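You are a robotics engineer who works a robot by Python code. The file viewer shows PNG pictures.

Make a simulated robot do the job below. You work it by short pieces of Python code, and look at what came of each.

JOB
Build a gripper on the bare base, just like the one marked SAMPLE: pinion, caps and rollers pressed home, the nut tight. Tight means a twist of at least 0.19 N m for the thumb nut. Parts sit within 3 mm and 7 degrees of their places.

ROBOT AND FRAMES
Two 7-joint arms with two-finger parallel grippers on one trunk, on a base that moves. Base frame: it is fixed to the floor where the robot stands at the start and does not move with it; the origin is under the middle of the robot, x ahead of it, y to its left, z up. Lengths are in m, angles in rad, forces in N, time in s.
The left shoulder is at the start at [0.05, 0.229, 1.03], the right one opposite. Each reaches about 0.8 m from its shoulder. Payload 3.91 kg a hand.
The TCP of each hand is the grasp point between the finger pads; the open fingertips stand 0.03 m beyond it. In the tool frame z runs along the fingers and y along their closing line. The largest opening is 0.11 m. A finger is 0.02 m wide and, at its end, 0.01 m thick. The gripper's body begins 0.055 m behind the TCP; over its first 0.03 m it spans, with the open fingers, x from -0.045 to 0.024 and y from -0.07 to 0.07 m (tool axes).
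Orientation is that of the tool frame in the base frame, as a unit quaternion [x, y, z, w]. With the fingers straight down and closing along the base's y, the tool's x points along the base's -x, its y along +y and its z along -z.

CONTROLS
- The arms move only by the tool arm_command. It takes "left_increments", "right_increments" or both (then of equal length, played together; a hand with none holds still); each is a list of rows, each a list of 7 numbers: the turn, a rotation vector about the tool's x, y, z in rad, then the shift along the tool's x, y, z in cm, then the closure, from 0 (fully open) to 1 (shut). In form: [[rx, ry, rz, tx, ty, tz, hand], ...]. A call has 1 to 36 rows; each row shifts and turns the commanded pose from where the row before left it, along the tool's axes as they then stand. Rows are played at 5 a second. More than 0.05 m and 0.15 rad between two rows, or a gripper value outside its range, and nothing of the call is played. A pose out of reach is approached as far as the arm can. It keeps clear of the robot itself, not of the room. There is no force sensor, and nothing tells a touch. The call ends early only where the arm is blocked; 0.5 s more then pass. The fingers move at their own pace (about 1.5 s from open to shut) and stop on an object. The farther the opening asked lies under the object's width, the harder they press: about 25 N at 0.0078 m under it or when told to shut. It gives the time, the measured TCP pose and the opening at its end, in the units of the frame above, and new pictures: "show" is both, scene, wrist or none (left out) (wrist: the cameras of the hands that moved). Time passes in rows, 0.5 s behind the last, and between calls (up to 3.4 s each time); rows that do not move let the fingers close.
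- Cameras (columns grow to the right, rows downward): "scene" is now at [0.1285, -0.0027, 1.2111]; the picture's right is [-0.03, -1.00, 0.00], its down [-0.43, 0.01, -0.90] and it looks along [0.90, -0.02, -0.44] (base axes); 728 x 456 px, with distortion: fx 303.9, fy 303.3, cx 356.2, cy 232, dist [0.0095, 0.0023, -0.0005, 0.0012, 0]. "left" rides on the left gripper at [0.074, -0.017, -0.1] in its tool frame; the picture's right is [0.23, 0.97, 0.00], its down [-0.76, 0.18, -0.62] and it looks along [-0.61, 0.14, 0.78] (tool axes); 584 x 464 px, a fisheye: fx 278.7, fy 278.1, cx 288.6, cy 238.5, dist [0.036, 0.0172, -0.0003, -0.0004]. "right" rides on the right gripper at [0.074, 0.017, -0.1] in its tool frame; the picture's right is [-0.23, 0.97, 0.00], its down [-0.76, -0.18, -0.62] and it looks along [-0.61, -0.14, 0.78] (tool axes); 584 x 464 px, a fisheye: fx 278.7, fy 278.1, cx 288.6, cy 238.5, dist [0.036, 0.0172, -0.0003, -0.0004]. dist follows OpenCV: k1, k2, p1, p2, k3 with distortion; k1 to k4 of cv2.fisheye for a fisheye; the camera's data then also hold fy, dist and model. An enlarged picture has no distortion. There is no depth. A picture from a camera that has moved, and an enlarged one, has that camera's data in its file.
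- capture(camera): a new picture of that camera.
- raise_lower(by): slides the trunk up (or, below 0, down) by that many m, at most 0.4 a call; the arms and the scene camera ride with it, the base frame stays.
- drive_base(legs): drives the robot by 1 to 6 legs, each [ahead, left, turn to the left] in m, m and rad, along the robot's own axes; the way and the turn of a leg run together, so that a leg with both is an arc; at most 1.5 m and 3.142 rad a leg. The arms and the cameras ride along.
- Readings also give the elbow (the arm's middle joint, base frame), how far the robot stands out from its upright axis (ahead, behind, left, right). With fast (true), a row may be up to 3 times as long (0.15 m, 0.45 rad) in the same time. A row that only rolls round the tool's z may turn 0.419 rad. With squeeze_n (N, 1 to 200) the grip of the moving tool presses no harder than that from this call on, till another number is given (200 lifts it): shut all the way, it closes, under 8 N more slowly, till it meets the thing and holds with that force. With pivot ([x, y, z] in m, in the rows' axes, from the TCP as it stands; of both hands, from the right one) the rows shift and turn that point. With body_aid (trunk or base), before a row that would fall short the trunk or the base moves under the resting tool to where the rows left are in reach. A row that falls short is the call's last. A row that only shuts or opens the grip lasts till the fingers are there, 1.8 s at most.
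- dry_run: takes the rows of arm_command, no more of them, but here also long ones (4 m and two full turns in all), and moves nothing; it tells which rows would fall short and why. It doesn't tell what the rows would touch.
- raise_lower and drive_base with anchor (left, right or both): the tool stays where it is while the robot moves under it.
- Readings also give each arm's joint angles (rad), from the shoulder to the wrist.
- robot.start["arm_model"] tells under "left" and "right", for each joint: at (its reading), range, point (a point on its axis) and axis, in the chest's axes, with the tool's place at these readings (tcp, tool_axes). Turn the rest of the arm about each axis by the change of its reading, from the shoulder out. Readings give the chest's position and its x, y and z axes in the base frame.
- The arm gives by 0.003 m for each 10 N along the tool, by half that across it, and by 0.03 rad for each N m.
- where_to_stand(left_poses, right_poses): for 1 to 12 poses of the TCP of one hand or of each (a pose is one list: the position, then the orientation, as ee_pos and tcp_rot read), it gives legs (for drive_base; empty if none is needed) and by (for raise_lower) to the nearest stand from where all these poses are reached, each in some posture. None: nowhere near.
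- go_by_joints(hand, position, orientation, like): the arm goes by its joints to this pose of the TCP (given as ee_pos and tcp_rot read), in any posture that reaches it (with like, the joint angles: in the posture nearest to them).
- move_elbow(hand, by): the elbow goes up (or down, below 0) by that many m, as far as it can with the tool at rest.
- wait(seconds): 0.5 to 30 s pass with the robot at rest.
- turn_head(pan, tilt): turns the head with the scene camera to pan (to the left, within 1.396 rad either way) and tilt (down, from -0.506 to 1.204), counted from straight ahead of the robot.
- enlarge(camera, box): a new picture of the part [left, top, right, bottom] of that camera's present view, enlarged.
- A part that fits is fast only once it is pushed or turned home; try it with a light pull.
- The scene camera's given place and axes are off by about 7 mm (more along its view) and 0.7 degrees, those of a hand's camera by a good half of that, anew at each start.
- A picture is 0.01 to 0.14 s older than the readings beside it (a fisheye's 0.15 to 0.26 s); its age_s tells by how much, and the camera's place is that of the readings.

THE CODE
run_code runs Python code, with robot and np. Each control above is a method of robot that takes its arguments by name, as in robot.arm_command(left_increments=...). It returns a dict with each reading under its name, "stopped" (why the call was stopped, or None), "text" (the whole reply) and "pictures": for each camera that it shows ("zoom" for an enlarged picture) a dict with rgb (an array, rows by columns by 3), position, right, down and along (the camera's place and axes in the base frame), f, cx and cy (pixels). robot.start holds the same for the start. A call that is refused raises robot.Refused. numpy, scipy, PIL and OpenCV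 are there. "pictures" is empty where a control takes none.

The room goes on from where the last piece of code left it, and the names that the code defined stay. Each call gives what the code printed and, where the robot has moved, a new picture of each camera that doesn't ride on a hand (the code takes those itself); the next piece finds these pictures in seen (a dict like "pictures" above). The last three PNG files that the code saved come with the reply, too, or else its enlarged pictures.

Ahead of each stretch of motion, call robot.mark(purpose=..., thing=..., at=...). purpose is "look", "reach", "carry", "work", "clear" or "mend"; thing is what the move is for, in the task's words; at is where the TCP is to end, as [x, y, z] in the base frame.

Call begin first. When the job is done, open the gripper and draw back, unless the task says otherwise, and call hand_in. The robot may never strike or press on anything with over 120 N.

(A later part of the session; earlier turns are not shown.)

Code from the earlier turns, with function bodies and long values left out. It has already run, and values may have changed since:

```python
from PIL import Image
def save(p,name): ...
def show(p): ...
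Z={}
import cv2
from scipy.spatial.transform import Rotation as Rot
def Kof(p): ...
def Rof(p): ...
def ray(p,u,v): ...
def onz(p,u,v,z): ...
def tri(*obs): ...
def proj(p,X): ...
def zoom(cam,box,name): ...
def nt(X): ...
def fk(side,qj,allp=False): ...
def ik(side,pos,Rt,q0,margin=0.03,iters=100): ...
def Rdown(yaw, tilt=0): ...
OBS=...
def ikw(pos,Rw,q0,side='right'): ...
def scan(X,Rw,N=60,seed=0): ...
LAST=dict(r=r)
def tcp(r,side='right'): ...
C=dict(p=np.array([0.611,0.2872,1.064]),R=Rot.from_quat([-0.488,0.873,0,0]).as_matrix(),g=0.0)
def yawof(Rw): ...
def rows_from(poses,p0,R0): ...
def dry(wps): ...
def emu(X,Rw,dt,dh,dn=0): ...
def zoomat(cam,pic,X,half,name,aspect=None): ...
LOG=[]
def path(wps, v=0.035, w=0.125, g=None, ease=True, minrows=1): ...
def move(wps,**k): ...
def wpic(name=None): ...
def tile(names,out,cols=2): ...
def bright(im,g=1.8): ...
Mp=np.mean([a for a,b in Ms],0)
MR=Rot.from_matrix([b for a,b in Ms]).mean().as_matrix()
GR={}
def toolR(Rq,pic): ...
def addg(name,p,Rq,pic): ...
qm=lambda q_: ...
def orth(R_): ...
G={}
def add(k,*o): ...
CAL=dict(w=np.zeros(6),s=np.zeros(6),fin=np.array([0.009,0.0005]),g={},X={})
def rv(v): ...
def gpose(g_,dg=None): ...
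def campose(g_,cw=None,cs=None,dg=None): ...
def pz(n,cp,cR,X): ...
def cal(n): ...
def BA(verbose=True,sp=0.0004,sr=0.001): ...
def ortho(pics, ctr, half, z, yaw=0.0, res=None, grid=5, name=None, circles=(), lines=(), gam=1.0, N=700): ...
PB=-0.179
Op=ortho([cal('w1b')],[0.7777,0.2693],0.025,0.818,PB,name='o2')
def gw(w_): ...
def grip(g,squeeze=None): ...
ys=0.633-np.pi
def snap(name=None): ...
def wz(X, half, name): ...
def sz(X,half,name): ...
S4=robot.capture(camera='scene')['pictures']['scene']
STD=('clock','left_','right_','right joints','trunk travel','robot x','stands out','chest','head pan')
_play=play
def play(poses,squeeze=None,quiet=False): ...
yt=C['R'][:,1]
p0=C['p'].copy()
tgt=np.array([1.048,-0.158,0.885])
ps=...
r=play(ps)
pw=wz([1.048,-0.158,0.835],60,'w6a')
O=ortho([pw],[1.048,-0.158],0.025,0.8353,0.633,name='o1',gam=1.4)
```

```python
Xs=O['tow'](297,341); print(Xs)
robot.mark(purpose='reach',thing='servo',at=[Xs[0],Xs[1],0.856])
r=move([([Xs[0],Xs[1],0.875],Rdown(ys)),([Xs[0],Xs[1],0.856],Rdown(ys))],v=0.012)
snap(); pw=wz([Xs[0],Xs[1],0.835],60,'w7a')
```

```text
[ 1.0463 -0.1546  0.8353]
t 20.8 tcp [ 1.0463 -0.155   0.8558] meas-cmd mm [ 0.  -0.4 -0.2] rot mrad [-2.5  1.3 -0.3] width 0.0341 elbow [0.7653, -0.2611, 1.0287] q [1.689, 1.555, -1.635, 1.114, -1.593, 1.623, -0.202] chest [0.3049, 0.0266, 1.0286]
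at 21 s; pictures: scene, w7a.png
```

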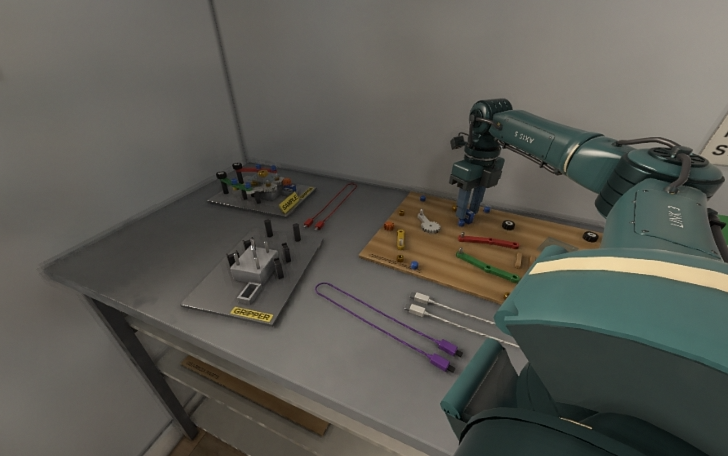

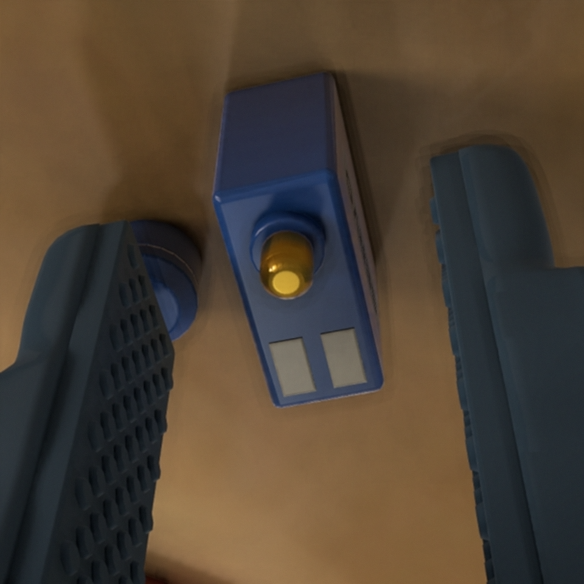

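```python
r=grip(1.0)
PK=Op['tow'](353,350); print(PK)
if 0.010<r['right_gripper_width']<0.016:
    snap(); wz([Xs[0],Xs[1],0.835],60,'w8a')
    robot.mark(purpose='carry',thing='servo',at=[PK[0],PK[1],0.852])
    yp=PB-np.pi
    r=move([([Xs[0],Xs[1],0.885],Rdown(ys)),([Xs[0]-0.02,Xs[1]+0.03,0.915],Rdown(ys-0.05)),([PK[0]+0.012,PK[1]-0.07,0.915],Rdown(yp+0.05)),([PK[0],PK[1]-0.01,0.90],Rdown(yp)),([PK[0],PK[1],0.874],Rdown(yp))])
    snap(); wz([PK[0],PK[1],0.835],60,'w9a'); wz([0.84,0.278,0.85],85,'w9b'); sz([PK[0],PK[1],0.83],30,'s9a')
```

```text
t 21.5 tcp [ 1.0463 -0.1551  0.8557] meas-cmd mm [ 0.  -0.5 -0.3] rot mrad [-2.5  1.3 -0.3] width 0.0128 elbow [0.7653, -0.2611, 1.0287] q [1.689, 1.555, -1.635, 1.114, -1.593, 1.623, -0.202] chest [0.3049, 0.0266, 1.0286]
[0.7777 0.2691 0.818 ]
t 25.5 tcp [0.7776 0.2687 0.873 ] meas-cmd mm [-0.1 -0.4 -1. ] rot mrad [-4.   0.4  2.8] width 0.0127 elbow [0.8163, -0.0296, 1.0585] q [1.686, 0.763, -1.627, 1.662, -1.485, 1.59, 1.948] chest [0.3053, 0.0274, 1.0313]
at 26 s; pictures: scene, w9a.png, w9b.png, s9a.png
```

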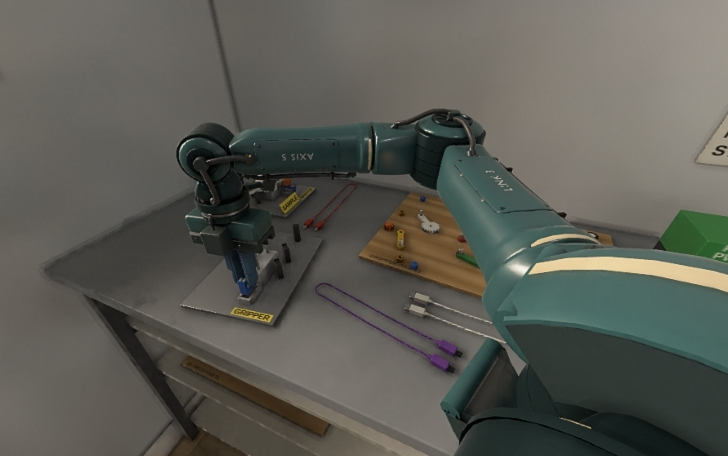

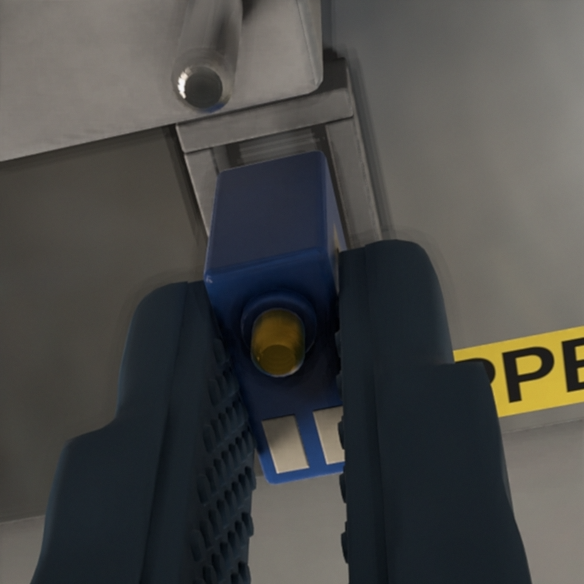

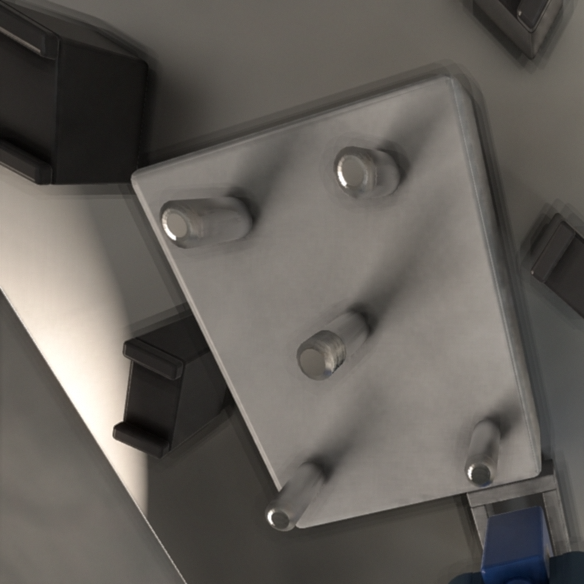

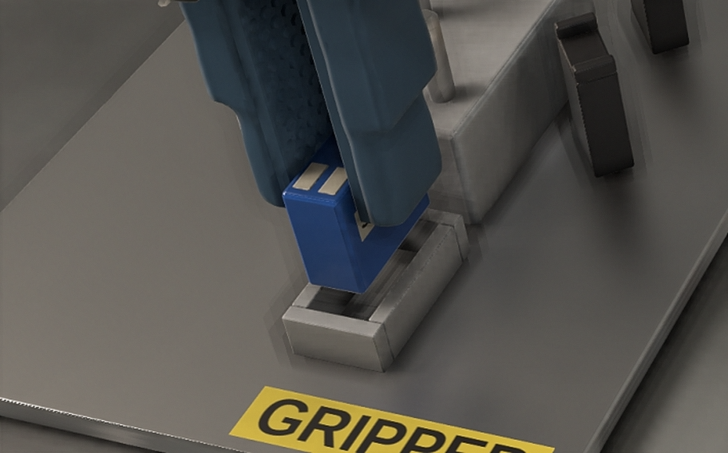

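```python
def sreg(name):
    z=Z[name]; g_='S_'+LAST['g']
    if g_ not in GR: GR[g_]=('s',z['position'],orth(Rof(z))); CAL['g'][g_]=CAL['g']['S3'].copy()
    G[name]=g_
def sz(X,half,name):
    zoomat('scene',cal('S3'),X,half,name); sreg(name); return cal(name)
sreg('s9a')
add('FLt',('w9b',176,223)); add('FRt',('w9b',352,172)); add('STt',('w9b',317,361)); add('RLt',('w9b',279,519)); add('RRt',('w9b',479,474),('w9a',202,88))
add('pk_fl',('w9a',176,125)); add('pk_fr',('w9a',351,88),('s9a',461,216)); add('pk_rl',('s9a',282,319)); add('pk_rr',('s9a',374,337))
BA(False)
for k in ['RLt','RRt','FLt','FRt','STt','pk_fl','pk_fr','pk_rl','pk_rr']: print(k,CAL['X'][k])
print({g_:(v*1e3).round(2) for g_,v in CAL['g'].items()})
a=cal('w9a'); s=cal('s9a')
print(tri((a,266,483),(s,283,193)))
tp,tR=gpose(LAST['g']); print(tp)
zt=tp[2]-(0.8557-0.8353); zb=zt-0.026
for nm,(u,v,z) in dict(tfl=(204,279,zt),tfr=(332,256,zt),trl=(266,484,zt),bfl=(219,171,zb),bfr=(324,152,zb)).items(): print(nm,onz(a,u,v,z))
for nm,(u,v,z) in dict(brl=(311,283,zb),brr=(361,294,zb),bfr=(429,205,zb)).items(): print(nm,onz(s,u,v,z))
```

```text
rms 0.7609716824265367 w [ 3.9847  2.8345 -3.9715 -6.6555  1.2867 -9.2863] sd [0.3295 0.2636 0.327  1.7305 1.5789 1.3096] 
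s [-2.8628  0.218   1.0857 -2.1168  2.4387  3.0472] fin [9.7159 1.0468]
bad [(('STt', 'base4'), array([ 0.2, -3.7])), (('STt', 'w9b'), array([-3.8, -0.8])), (('pk_rr', 'base2'), array([1.1, 3.7])), (('blk_rl', 'base2'), array([-0.1, -3.4])), (('fin', 'fB0'), array([-0.4, -3.2]))]
RLt [0.8216 0.3023 0.8602]
RRt [0.8145 0.2624 0.8602]
FLt [0.8661 0.288  0.86  ]
FRt [0.861  0.2603 0.8603]
STt [0.843  0.2778 0.8656]
pk_fl [0.7983 0.277  0.8173]
pk_fr [0.7942 0.2543 0.8178]
pk_rl [0.7604 0.2838 0.8176]
pk_rr [0.7563 0.2614 0.818 ]
{'S0': array([-0.14,  0.04, -0.05, -0.09,  0.6 , -0.11]), 'S2': array([-0.18,  0.07, -0.04,  0.3 ,  0.06,  0.1 ]), 'S3': array([ 0.2 , -0.06, -0.02, -0.16, -0.14,  0.32]), 'r2': array([ 0.12,  0.34,  0.07,  0.28, -0.34,  0.99]), 'w1': array([-0.3 , -0.68, -0.62, -0.29,  0.18, -0.02]), 'w2': array([-0.43,  0.74, -0.01,  0.23,  0.43,  0.36]), 'w3': array([ 0.26, -0.38, -0.14, -0.75, -0.43, -0.58]), 'S4': array([ 0.23, -0.08, -0.  , -0.18, -0.19,  0.24]), 'S_w9': array([ 0.12, -0.05,  0.09,  0.03, -0.43, -0.36]), 'w9': array([ 0.3 ,  0.  ,  1.22,  0.19, -0.2 , -0.09])}
(array([0.7645, 0.2778, 0.8522]), [0.47, 0.47])
[0.7779 0.2687 0.8742]
tfl [0.7935 0.2727 0.8538]
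tfr [0.7907 0.2588 0.8538]
trl [0.7653 0.2778 0.8538]
bfl [0.7944 0.272  0.8278]
bfr [0.7916 0.2591 0.8278]
brl [0.7618 0.2755 0.8278]
brr [0.7594 0.2633 0.8278]
bfr [0.7874 0.2579 0.8278]
at 26 s; pictures: none, as the robot has not moved
```

```python
r=move([([0.7782,0.2696,0.8665],Rdown(yp))],v=0.004,ease=False)
snap(); a=wz([0.792,0.266,0.825],49,'w10a'); s=sz([PK[0],PK[1],0.825],24,'s10a')
```

```text
t 26.3 tcp [0.7776 0.2691 0.8676] meas-cmd mm [-0.6 -0.5  1.1] rot mrad [ 2.  -0.2  4.7] width 0.0127 elbow [0.8172, -0.0273, 1.0528] q [1.676, 0.763, -1.63, 1.663, -1.494, 1.578, 1.948] chest [0.3051, 0.0273, 1.0314]
at 26 s; pictures: scene, w10a.png, s10a.png
```

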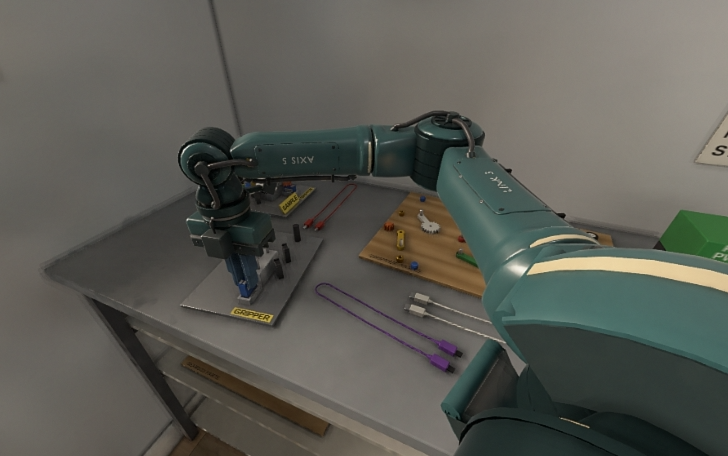

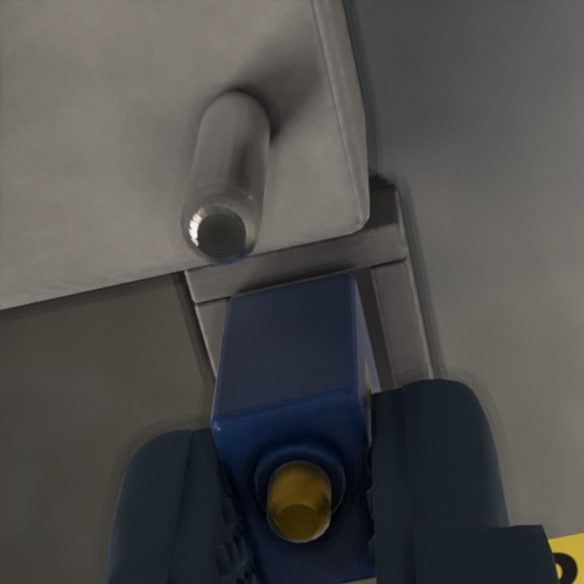

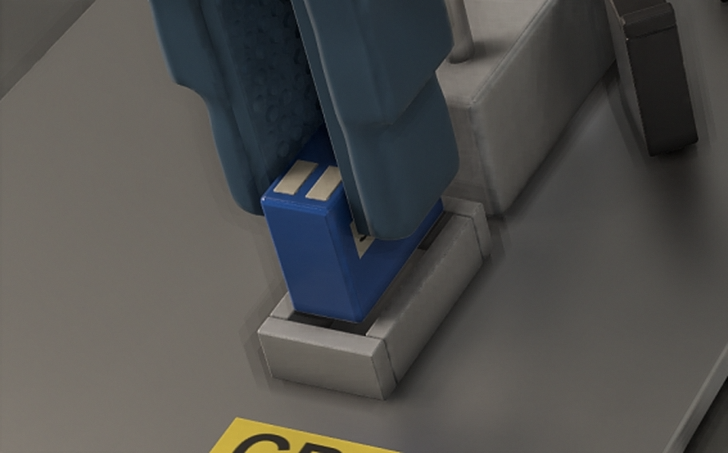

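```python
fB=np.array([np.cos(PB),np.sin(PB),0]); lB=np.array([-np.sin(PB),np.cos(PB),0])
def bl(v): return np.array([v@fB,v@lB,v[2]])*1000
for h in [0.001,0.002,0.003,0.004]:
    w_=(onz(a,231,296,0.8177+h)+onz(a,354,274,0.8177+h))/2-(onz(a,229,297,0.8177)+onz(a,371,266,0.8177))/2
    s_=(onz(s,295,310,0.8177+h)+onz(s,359,322,0.8177+h))/2-(onz(s,288,319,0.8177)+onz(s,366,335,0.8177))/2
    print(h,bl(w_),bl(s_))
print(np.linalg.norm(onz(a,229,297,0.8177)-onz(a,371,266,0.8177)),np.linalg.norm(onz(s,288,319,0.8177)-onz(s,366,335,0.8177)))
```

```text
0.001 [0.2043 0.7238 1.    ] [1.5576 0.6985 1.    ]
0.002 [0.6164 0.6006 2.    ] [ 0.7597 -0.0174  2.    ]
0.003 [1.0286 0.4773 3.    ] [-0.0381 -0.7333  3.    ]
0.004 [1.4407 0.354  4.    ] [-0.836  -1.4492  4.    ]
0.015515644632581222 0.015487724310075304
at 26 s; pictures: none, as the robot has not moved
```

```python
p1=C['p']-0.0007*fB-0.0006*lB
r=move([(p1,C['R']),(p1-[0,0,0.008],C['R'])],v=0.003,ease=False)
snap(); a=wz([0.792,0.266,0.825],49,'w11a'); s=sz([PK[0],PK[1],0.825],24,'s11a')
```

```text
t 27.1 tcp [0.7774 0.2689 0.8674] meas-cmd mm [-0.  -0.2  8.9] rot mrad [ 1.8 -2.2  0.8] width 0.0127 elbow [0.8172, -0.0273, 1.0528] q [1.672, 0.763, -1.63, 1.663, -1.499, 1.574, 1.948] chest [0.304, 0.0273, 1.031]
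at 27 s; pictures: scene, w11a.png, s11a.png
```

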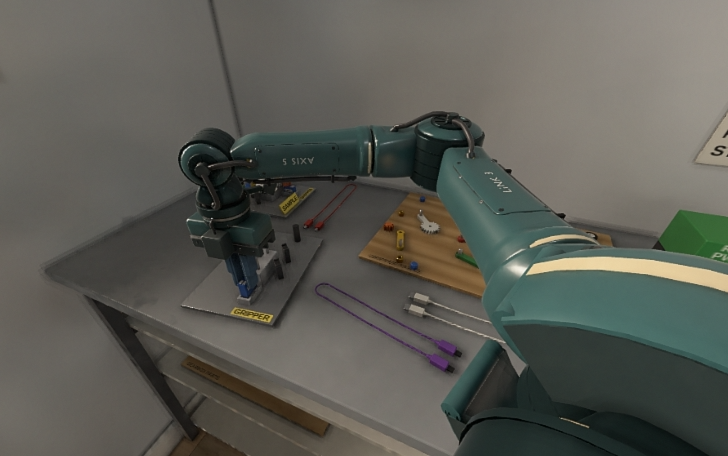

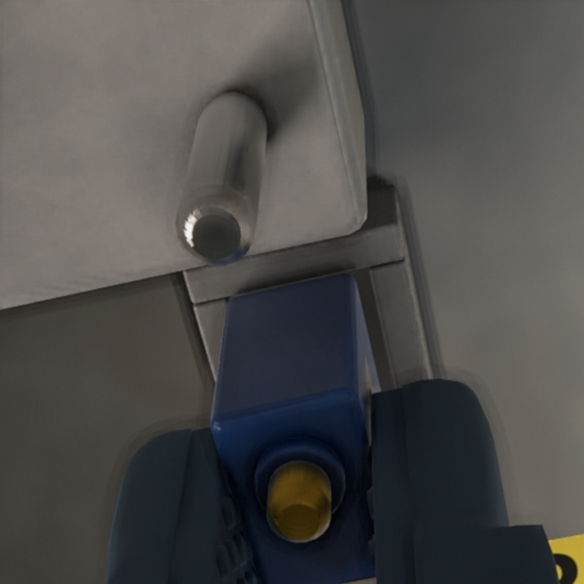

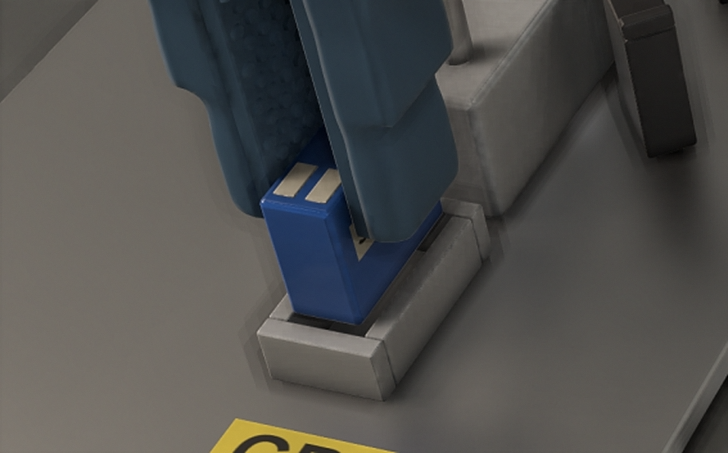

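```python
robot.mark(purpose='mend',thing='servo (line it up with the pocket)',at=[0.777,0.2688,0.869])
p2=p1-0.0003*fB-0.0003*lB; p2[2]=0.869
r=move([(p2,C['R'])],v=0.004,ease=False)
snap(); a=wz([0.792,0.266,0.825],49,'w12a'); s=sz([PK[0],PK[1],0.825],24,'s12a')
def crop(n,box,k=3,g=1.5):
    im=Z[n]['rgb'][box[1]:box[3],box[0]:box[2]]; return bright(cv2.resize(im,None,fx=k,fy=k,interpolation=cv2.INTER_CUBIC),g)
tile([crop('w12a',[170,200,430,360]),crop('s12a',[240,230,500,390])],'t1.png',cols=1)
```

```text
t 28.2 tcp [0.7779 0.2678 0.8692] meas-cmd mm [ 0.8 -1.1  0.2] rot mrad [0.  0.  0.8] width 0.0127 elbow [0.8183, -0.0293, 1.0561] q [1.676, 0.763, -1.634, 1.667, -1.496, 1.573, 1.951] chest [0.3043, 0.0278, 1.0338]
at 28 s; pictures: scene, w12a.png, s12a.png, t1.png
```

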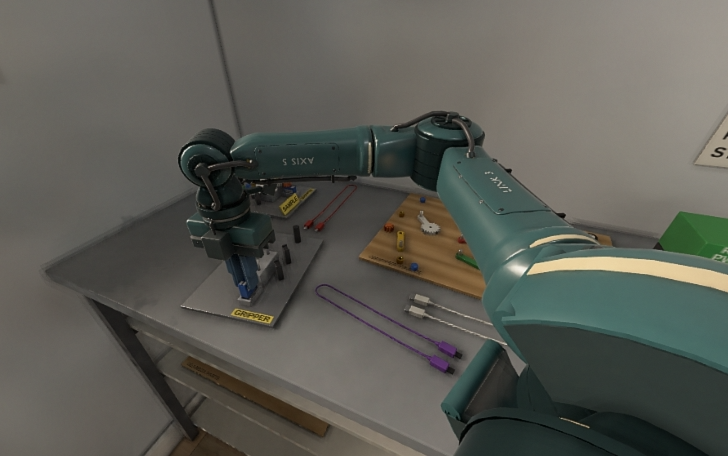

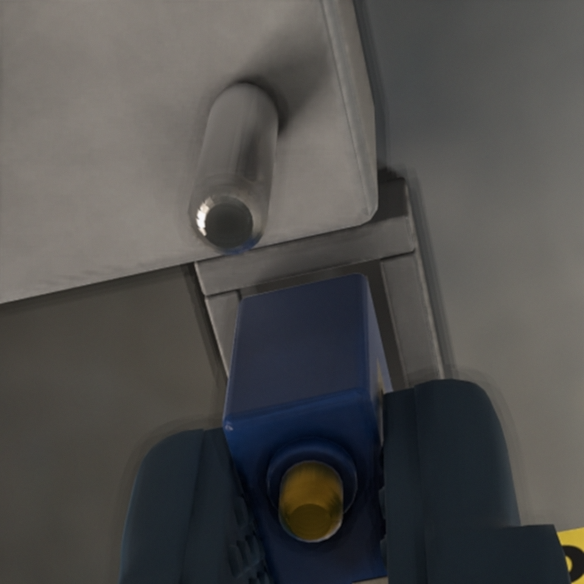

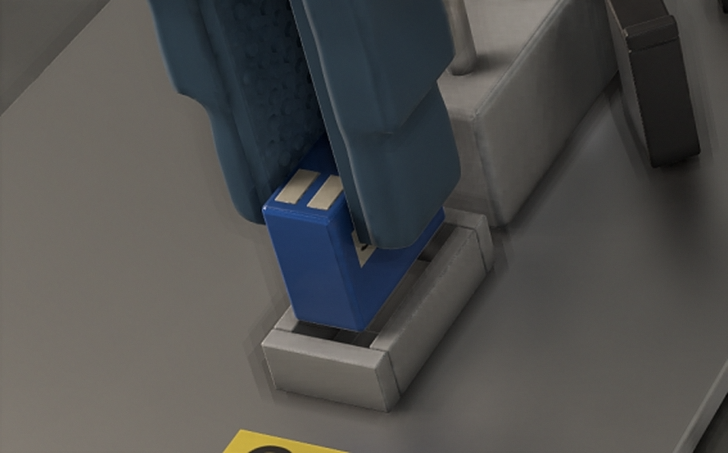

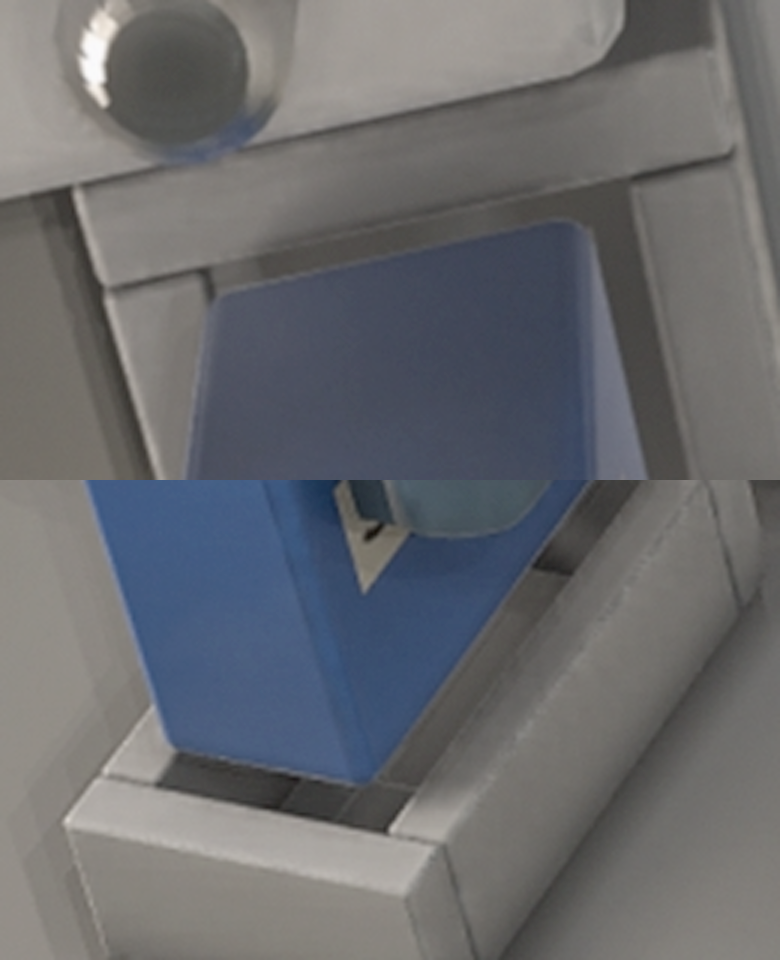

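```python
for h in [0.001,0.0015,0.002,0.0025,0.003]:
    w_=(onz(a,242,299,0.8177+h)+onz(a,366,271.3,0.8177+h))/2-(onz(a,238.3,290,0.8177)+onz(a,380,258.7,0.8177))/2
    s_=(onz(s,296,320,0.8177+h)+onz(s,362.7,332.7,0.8177+h))/2-(onz(s,292,331,0.8177)+onz(s,369.7,347.3,0.8177))/2
    print(h,bl(w_),bl(s_))
d1=onz(a,242,299,0.82)-onz(a,366,271.3,0.82); d2=onz(a,238.3,290,0.8177)-onz(a,380,258.7,0.8177); print(bl(d1),bl(d2))
d1=onz(s,362.7,332.7,0.82)-onz(s,444,216,0.82); d2=onz(s,369.7,347.3,0.8177)-onz(s,455,224,0.8177); print(bl(d1),bl(d2))
```

```text
0.001 [-0.646   0.6867  1.    ] [1.8807 1.1927 1.    ]
0.0015 [-0.4403  0.6248  1.5   ] [1.4848 0.8372 1.5   ]
0.002 [-0.2346  0.5629  2.    ] [1.0889 0.4817 2.    ]
0.0025 [-0.0289  0.501   2.5   ] [0.693  0.1262 2.5   ]
0.003 [0.1767 0.4392 3.    ] [ 0.2971 -0.2293  3.    ]
[-0.1324 13.548   0.    ] [-0.0997 15.6197  0.    ]
[-29.7768  -0.7677  -0.    ] [-31.3829  -0.7706   0.    ]
at 28 s; pictures: none, as the robot has not moved
```

```python
robot.mark(purpose='carry',thing='servo',at=[0.7765,0.2684,0.855])
p3=C['p']-0.0005*fB-0.0006*lB
r=move([(p3,C['R'])],v=0.003,ease=False)
r=move([(np.r_[p3[:2],0.863],C['R'])],v=0.003,ease=False)
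if r['right_ee_pos'][2]<0.8655:
    r=move([(np.r_[p3[:2],0.852],C['R'])],v=0.004,ease=False)
snap(); a=wz([0.792,0.266,0.825],49,'w13a'); s=sz([PK[0],PK[1],0.825],24,'s13a')
```

```text
t 28.5 tcp [0.7779 0.2678 0.8694] meas-cmd mm [ 1.4 -0.6  0.4] rot mrad [0.  0.  0.8] width 0.0127 elbow [0.8191, -0.0276, 1.057] q [1.676, 0.763, -1.634, 1.667, -1.496, 1.573, 1.951] chest [0.3043, 0.0278, 1.0339]
t 29.3 tcp [0.7767 0.2677 0.8668] meas-cmd mm [ 0.2 -0.7  3.8] rot mrad [-0.5 -6.   0.8] width 0.0127 elbow [0.8155, -0.0286, 1.0591] q [1.67, 0.764, -1.635, 1.67, -1.503, 1.569, 1.955] chest [0.3038, 0.0268, 1.0348]
at 29 s; pictures: scene, w13a.png, s13a.png
```

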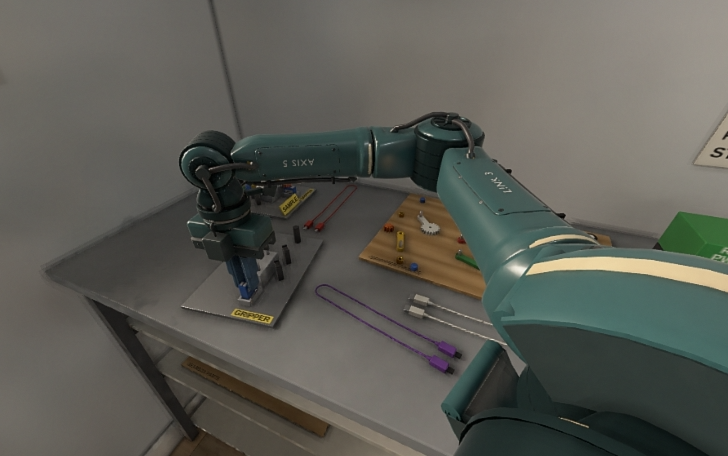

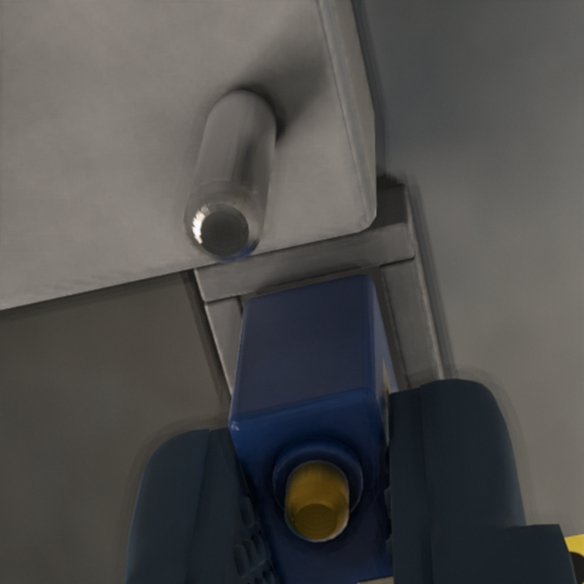

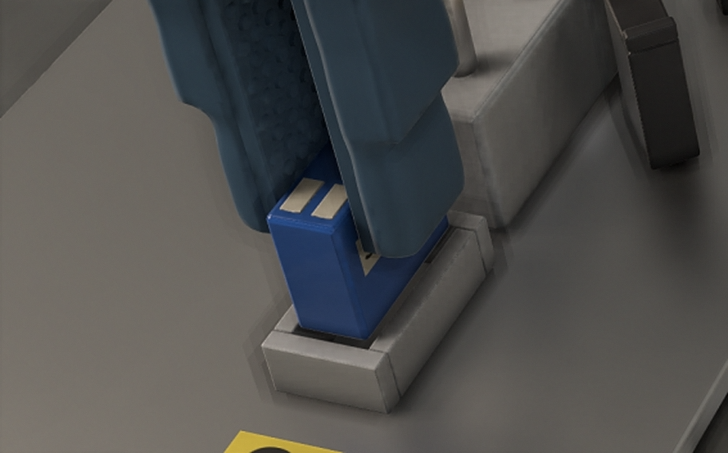

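```python
tile([crop('w13a',[170,200,430,360]),crop('s13a',[240,230,500,390])],'t1.png',cols=1)
save(Z[LAST['g']],'wfull.png')
print(LAST['r']['text'])
Sx=sz([0.78,0.27,0.88],60,'s13b')
```

```text
clock: 29.3
left_ee_pos: [0.513, 0.4525, 1.1288]
left_tcp_rot: [-0.423, 0.906, 0.0, 0.0]
left_gripper_width: 0.1098
left_joint angles: [2.108, 0.401, -1.459, 1.286, -1.152, 2.0, -2.138]
left_elbow: [0.2434, 0.4708, 1.1854]
right_ee_pos: [0.7767, 0.2677, 0.8668]
right_tcp_rot: [0.996, -0.089, 0.003, 0.0]
right_gripper_width: 0.0127
right_joint angles: [1.67, 0.764, -1.635, 1.67, -1.503, 1.569, 1.955]
right_elbow: [0.8155, -0.0286, 1.0591]
right joints allow a turn about the tool's z of: [1.047, -4.887]
trunk travel left (down, up): [-0.254, 0.249]
robot x, y, heading: [0.3059, 0.0262, 0.879]
stands out: [0.548, 0.295, 0.398, 0.493]
chest position: [0.3038, 0.0268, 1.0348]
chest axes: [[0.6429, 0.7659, 0.0007], [-0.7659, 0.6429, -0.0003], [-0.0007, -0.0004, 1.0]]
head pan, tilt: [-0.798, 0.6]
at 29 s; pictures: t1.png, wfull.png, s13b.png
```

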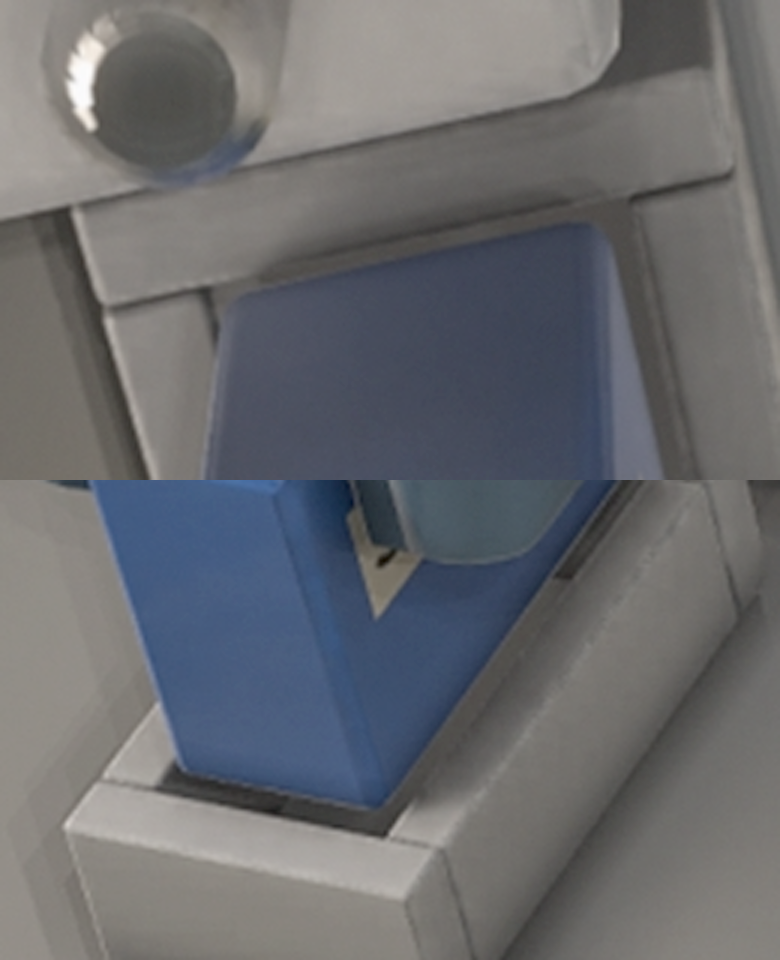

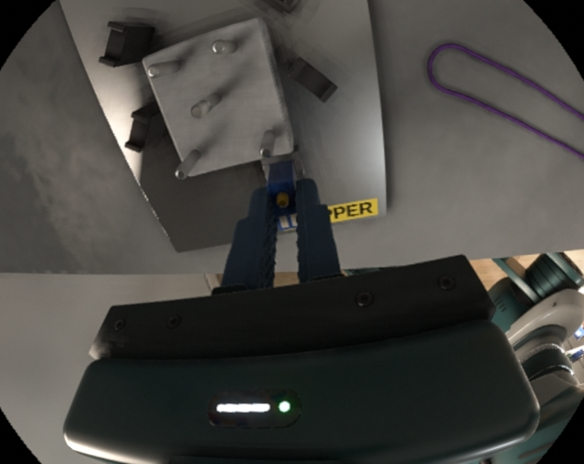

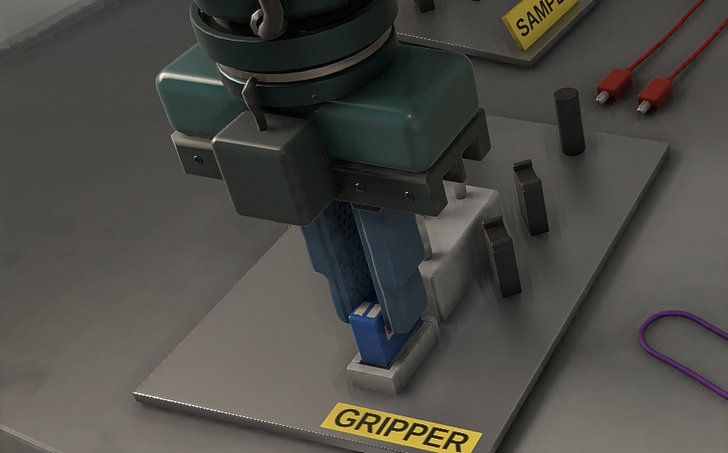

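```python
p4=C['p']-0.0010*fB-0.0003*lB
r=play([(np.r_[C['p'][:2],0.866],C['R'],1.0),(np.r_[p4[:2],0.8665],C['R'],1.0),(np.r_[p4[:2],0.8655],C['R'],1.0),(np.r_[p4[:2],0.863],C['R'],1.0)])
if r['right_ee_pos'][2]<0.8652:
    r=move([(np.r_[p4[:2],0.852],C['R'])],v=0.004,ease=False)
snap(); a=wz([0.792,0.266,0.825],49,'w14a'); s=sz([PK[0],PK[1],0.825],24,'s14a')
tile([crop('w14a',[170,200,430,360]),crop('s14a',[240,230,500,390])],'t1.png',cols=1)
```

```text
t 30.4 tcp [0.7743 0.2691 0.8639] meas-cmd mm [-1.1  0.8  0.9] rot mrad [0.  0.  0.8] width 0.0127 elbow [0.8177, -0.0282, 1.0553] q [1.663, 0.764, -1.637, 1.674, -1.504, 1.562, 1.957] chest [0.3043, 0.0272, 1.0358]
t 31.3 tcp [0.7761 0.2692 0.8572] meas-cmd mm [0.7 0.9 5.2] rot mrad [ 2.  -0.2  0.8] width 0.0127 elbow [0.8197, -0.0288, 1.0494] q [1.648, 0.766, -1.642, 1.674, -1.518, 1.546, 1.957] chest [0.3039, 0.0268, 1.036]
at 31 s; pictures: scene, w14a.png, s14a.png, t1.png
```

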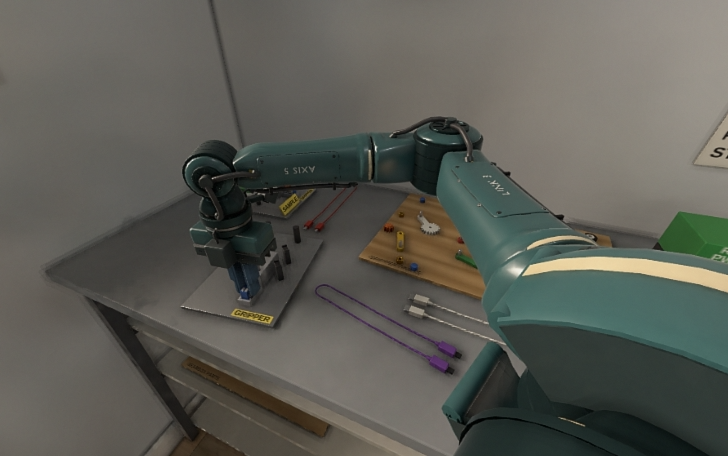

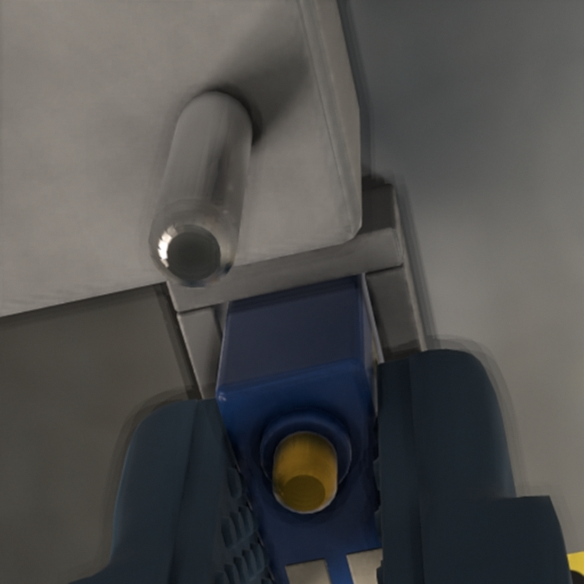

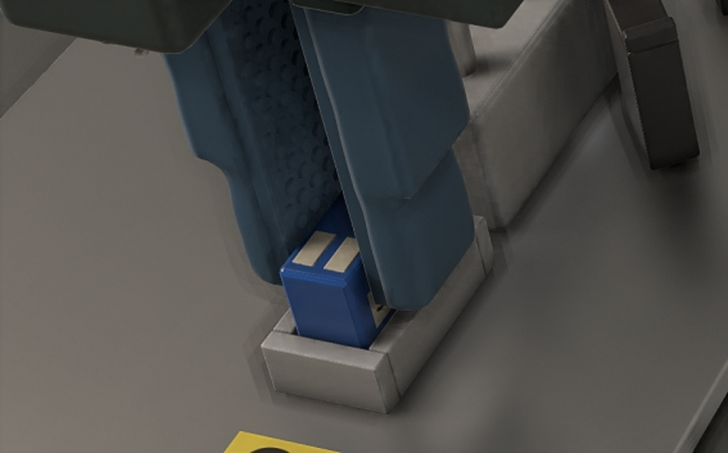

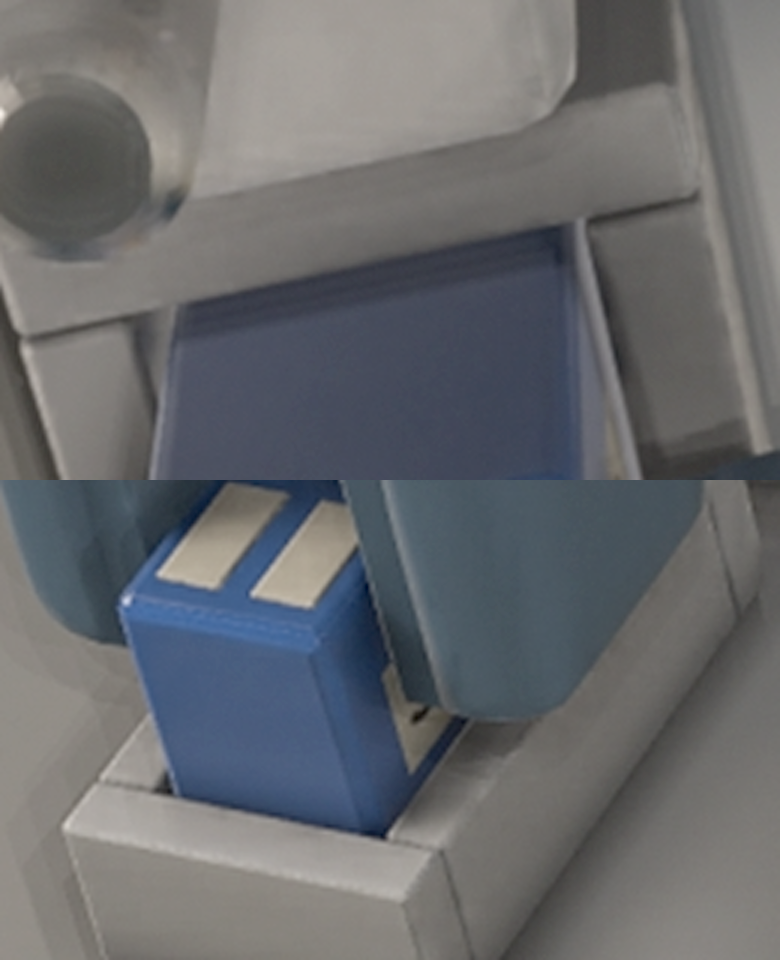

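```python
def toolcam(n):
    z=dict(Z[n]); c=CAL['w']; cR=MR@rv(c[3:]); z.update(position=Mp+c[:3],right=cR[:,0],down=cR[:,1],along=cR[:,2]); return z
def orthoT(names,ctr,half,zt,name,**k):
    # top view in the tool frame (flipped to be seen from the wrist): up = +x tool (toward camera), right = +y tool
    pics=[]
    F=np.diag([1.,-1,-1])
    for n in names:
        z=toolcam(n); pics.append(dict(z,position=F@z['position'],right=F@z['right'],down=F@z['down'],along=F@z['along']))
    O_=ortho(pics,[ctr[0],-ctr[1]],half,-zt,0.0,name=name,**k); t0=O_['tow']; O_['tow']=lambda u,v:F@t0(u,v); return O_
o1=orthoT(['w8a'],[0,0],0.025,0.0204,None,gam=1.5,N=500); o2=orthoT(['w9a'],[0,0],0.025,0.0204,None,gam=1.5,N=500); o3=orthoT(['w7a'],[0,0],0.025,0.0204,None,gam=1.5,N=500); o4=orthoT(['w14a'],[0,0],0.025,0.0204,None,gam=1.5,N=500)
tile([o3['rgb'],o1['rgb'],o2['rgb'],o4['rgb']],'t1.png')
s9=cal('s9a'); T=np.array([0.7645,0.2778,0.8522])
for H in [0.024,0.026,0.028]: print(H,proj(s9,T-[0,0,H]))
```

```text
0.024 [[304.9717 272.4029]]
0.026 [[306.9372 278.8499]]
0.028 [[308.8939 285.2682]]
at 31 s; pictures: t1.png
```

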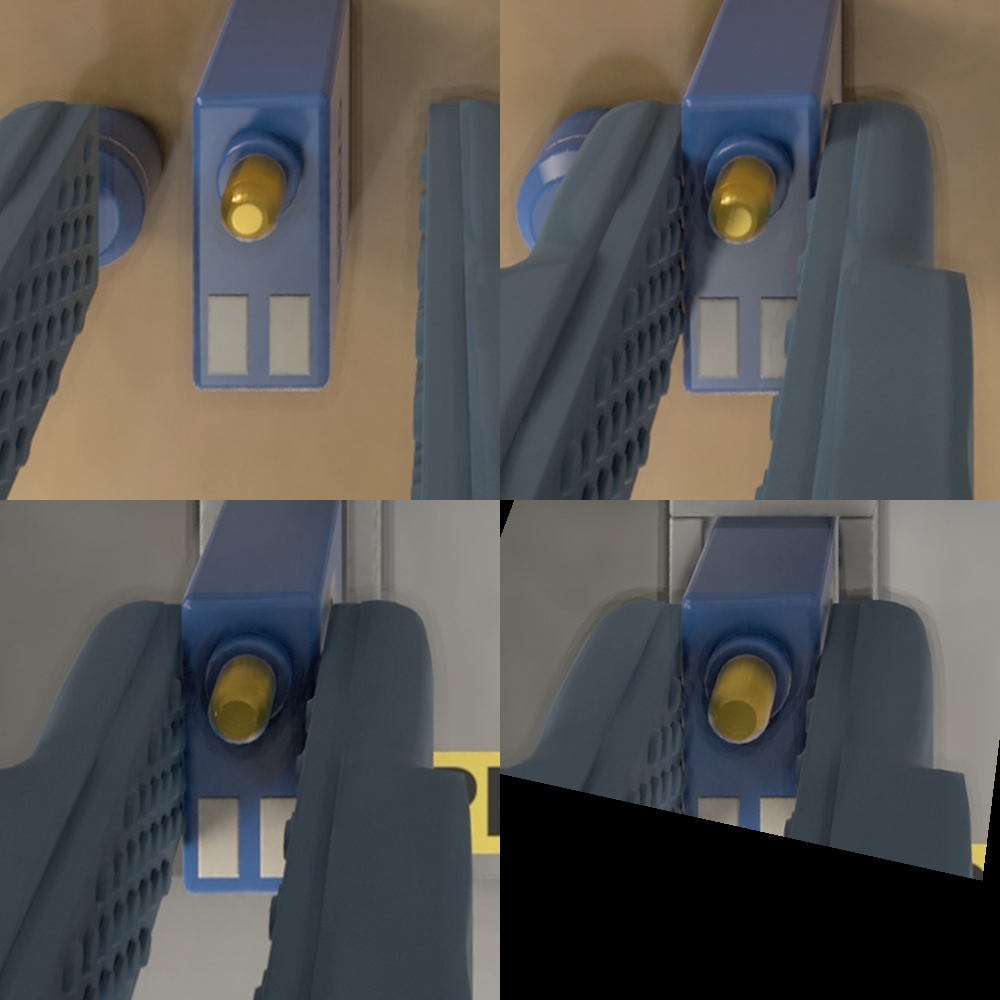

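```python
Og=ortho([cal('w2gear')],[1.025,-0.062],0.045,0.8150,0.343,name='o1')
Ob=ortho([cal('w1c'),cal('w1a'),cal('w1d'),cal('w1e')],[0.8555,0.2757],0.075,0.8385,PB,name='o2',gam=1.8,N=900)
```

```text
at 31 s; pictures: o1.png, o2.png
```

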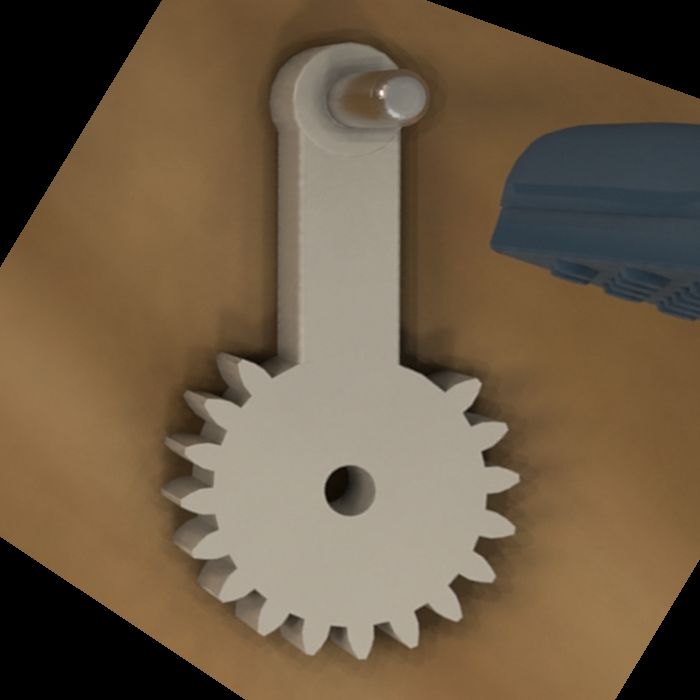

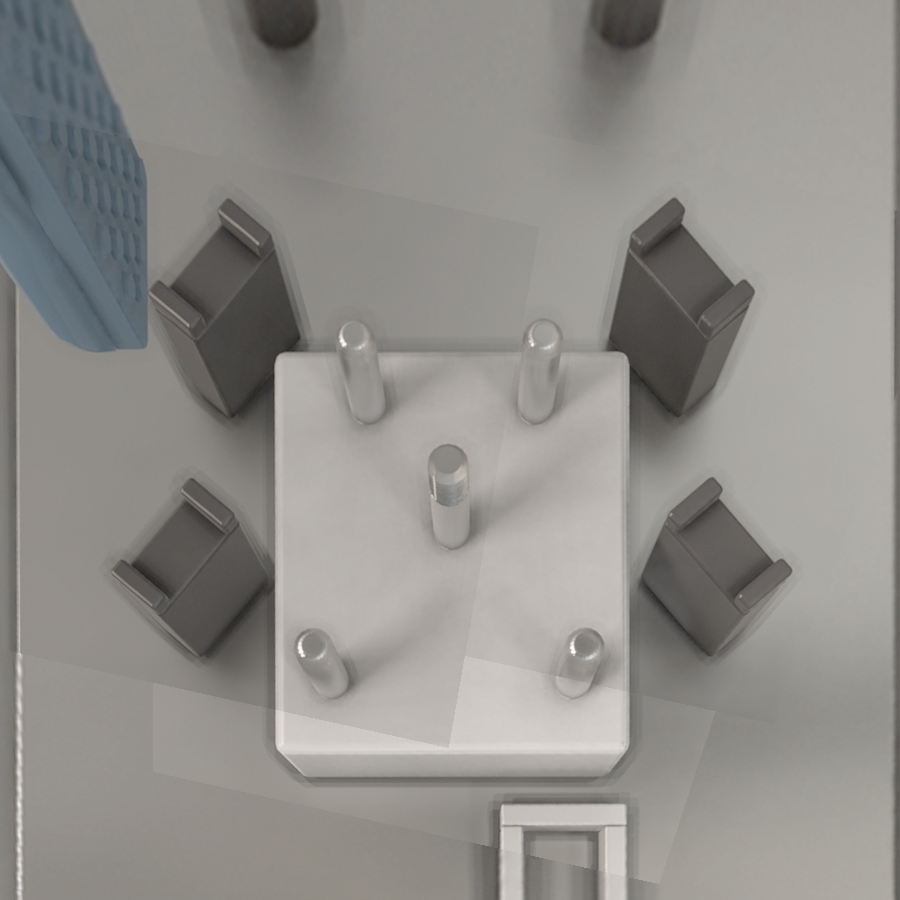

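```python
CAL['g']['S1']=CAL['g']['S0'].copy()
h2=onz(cal('sp4'),482,311,0.815); h2b=onz(cal('parts3'),271,342,0.815); p2b=onz(cal('parts3'),272,372,0.830)
az2=np.arctan2(*(p2b-h2b)[1::-1]); print(h2,h2b,p2b,az2,np.linalg.norm((p2b-h2b)[:2]))
add('lipRLf',('w9b',153,360),('w1e',323,243)); add('lipRLr',('w9b',141,439),('w1e',405,126))
for k in ['lipRLf','lipRLr']: print(k,tri(*[(cal(n),a_,b_) for n,a_,b_ in OBS[k]]))
dirv=lambda a_:np.array([np.cos(a_),np.sin(a_),0.])
gp=h2+0.03*dirv(az2); y2=az2-2*np.pi
print(dry([(np.r_[C['p'][:2],0.91],C['R']),(np.r_[gp[:2],0.91],Rdown(y2)),(np.r_[gp[:2],0.838],Rdown(y2)),(np.r_[gp[:2],0.91],Rdown(y2)),([0.84,0.05,0.92],Rdown(-2.3)),([0.83,0.24,0.92],Rdown(-1.04)),([0.83,0.24,0.868],Rdown(-1.04))]))
```

```text
[ 0.8346 -0.2411  0.815 ] [ 0.8341 -0.2398  0.815 ] [ 0.7838 -0.225   0.83  ] 2.854298725430279 0.05242688209309347
lipRLf (array([0.8536, 0.3171, 0.8385]), [0.41, 0.41])
lipRLr (array([0.8426, 0.331 , 0.8375]), [0.33, 0.33])
every row is in reach
at 31 s; pictures: scene
```

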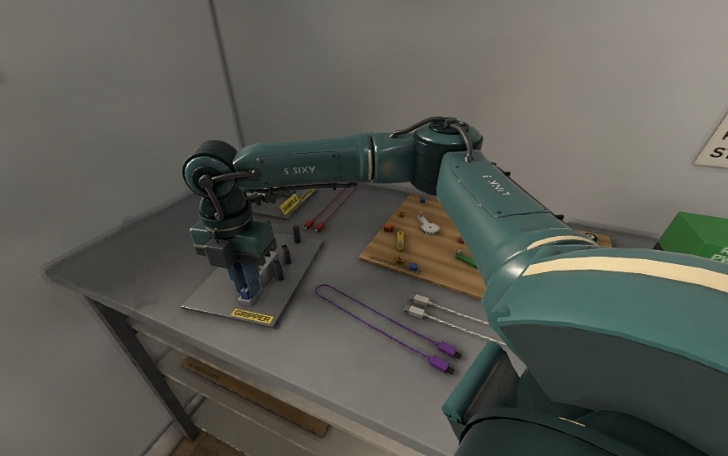

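```python
robot.mark(purpose='clear',thing='servo',at=[C['p'][0],C['p'][1],0.90])
p0=C['p'].copy()
r=play([(np.r_[p0[:2],0.857],C['R'],gw(0.03)),(np.r_[p0[:2],0.857],C['R'],gw(0.03)),(np.r_[p0[:2],0.858],C['R'],gw(0.03)),(np.r_[p0[:2],0.875],C['R'],gw(0.03)),(np.r_[p0[:2],0.897],C['R'],gw(0.03))])
snap(); wz([0.79,0.268,0.835],55,'w15a'); wz([0.845,0.27,0.85],90,'w15b'); sz([0.81,0.27,0.835],36,'s15a')
robot.mark(purpose='reach',thing='gear arm',at=[gp[0],gp[1],0.838])
r=move([([0.785,0.22,0.915],C['R']),([gp[0],gp[1]+0.04,0.905],Rdown(y2)),([gp[0],gp[1],0.872],Rdown(y2))])
snap(); pw=wz([h2[0]-0.015,h2[1]+0.005,0.815],80,'w16a')
O=ortho([pw],(h2+0.015*dirv(az2))[:2],0.045,0.8145,az2,name='o1')
tile(['w15a','w15b'],'t1.png'); save(Z['s15a'],'s15a.png'); Image.fromarray(O['rgb']).save('o1.png')
```

```text
t 32.7 tcp [0.7765 0.2695 0.8991] meas-cmd mm [1.1 1.2 2.1] rot mrad [ 2.  -0.2  0.8] width 0.0298 elbow [0.8172, -0.0269, 1.0649] q [1.716, 0.759, -1.599, 1.655, -1.461, 1.632, 1.948] chest [0.3043, 0.0272, 1.0358]
t 36.4 tcp [ 0.8071 -0.2327  0.8726] meas-cmd mm [ 1.3 -0.1  0.6] rot mrad [4.5 3.4 2.4] width 0.0298 elbow [0.5502, -0.3868, 1.0505] q [1.511, 2.388, -1.466, 2.119, -1.494, 1.604, 0.895] chest [0.3052, 0.0278, 1.0365]
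at 36 s; pictures: scene, t1.png, s15a.png, o1.png
```

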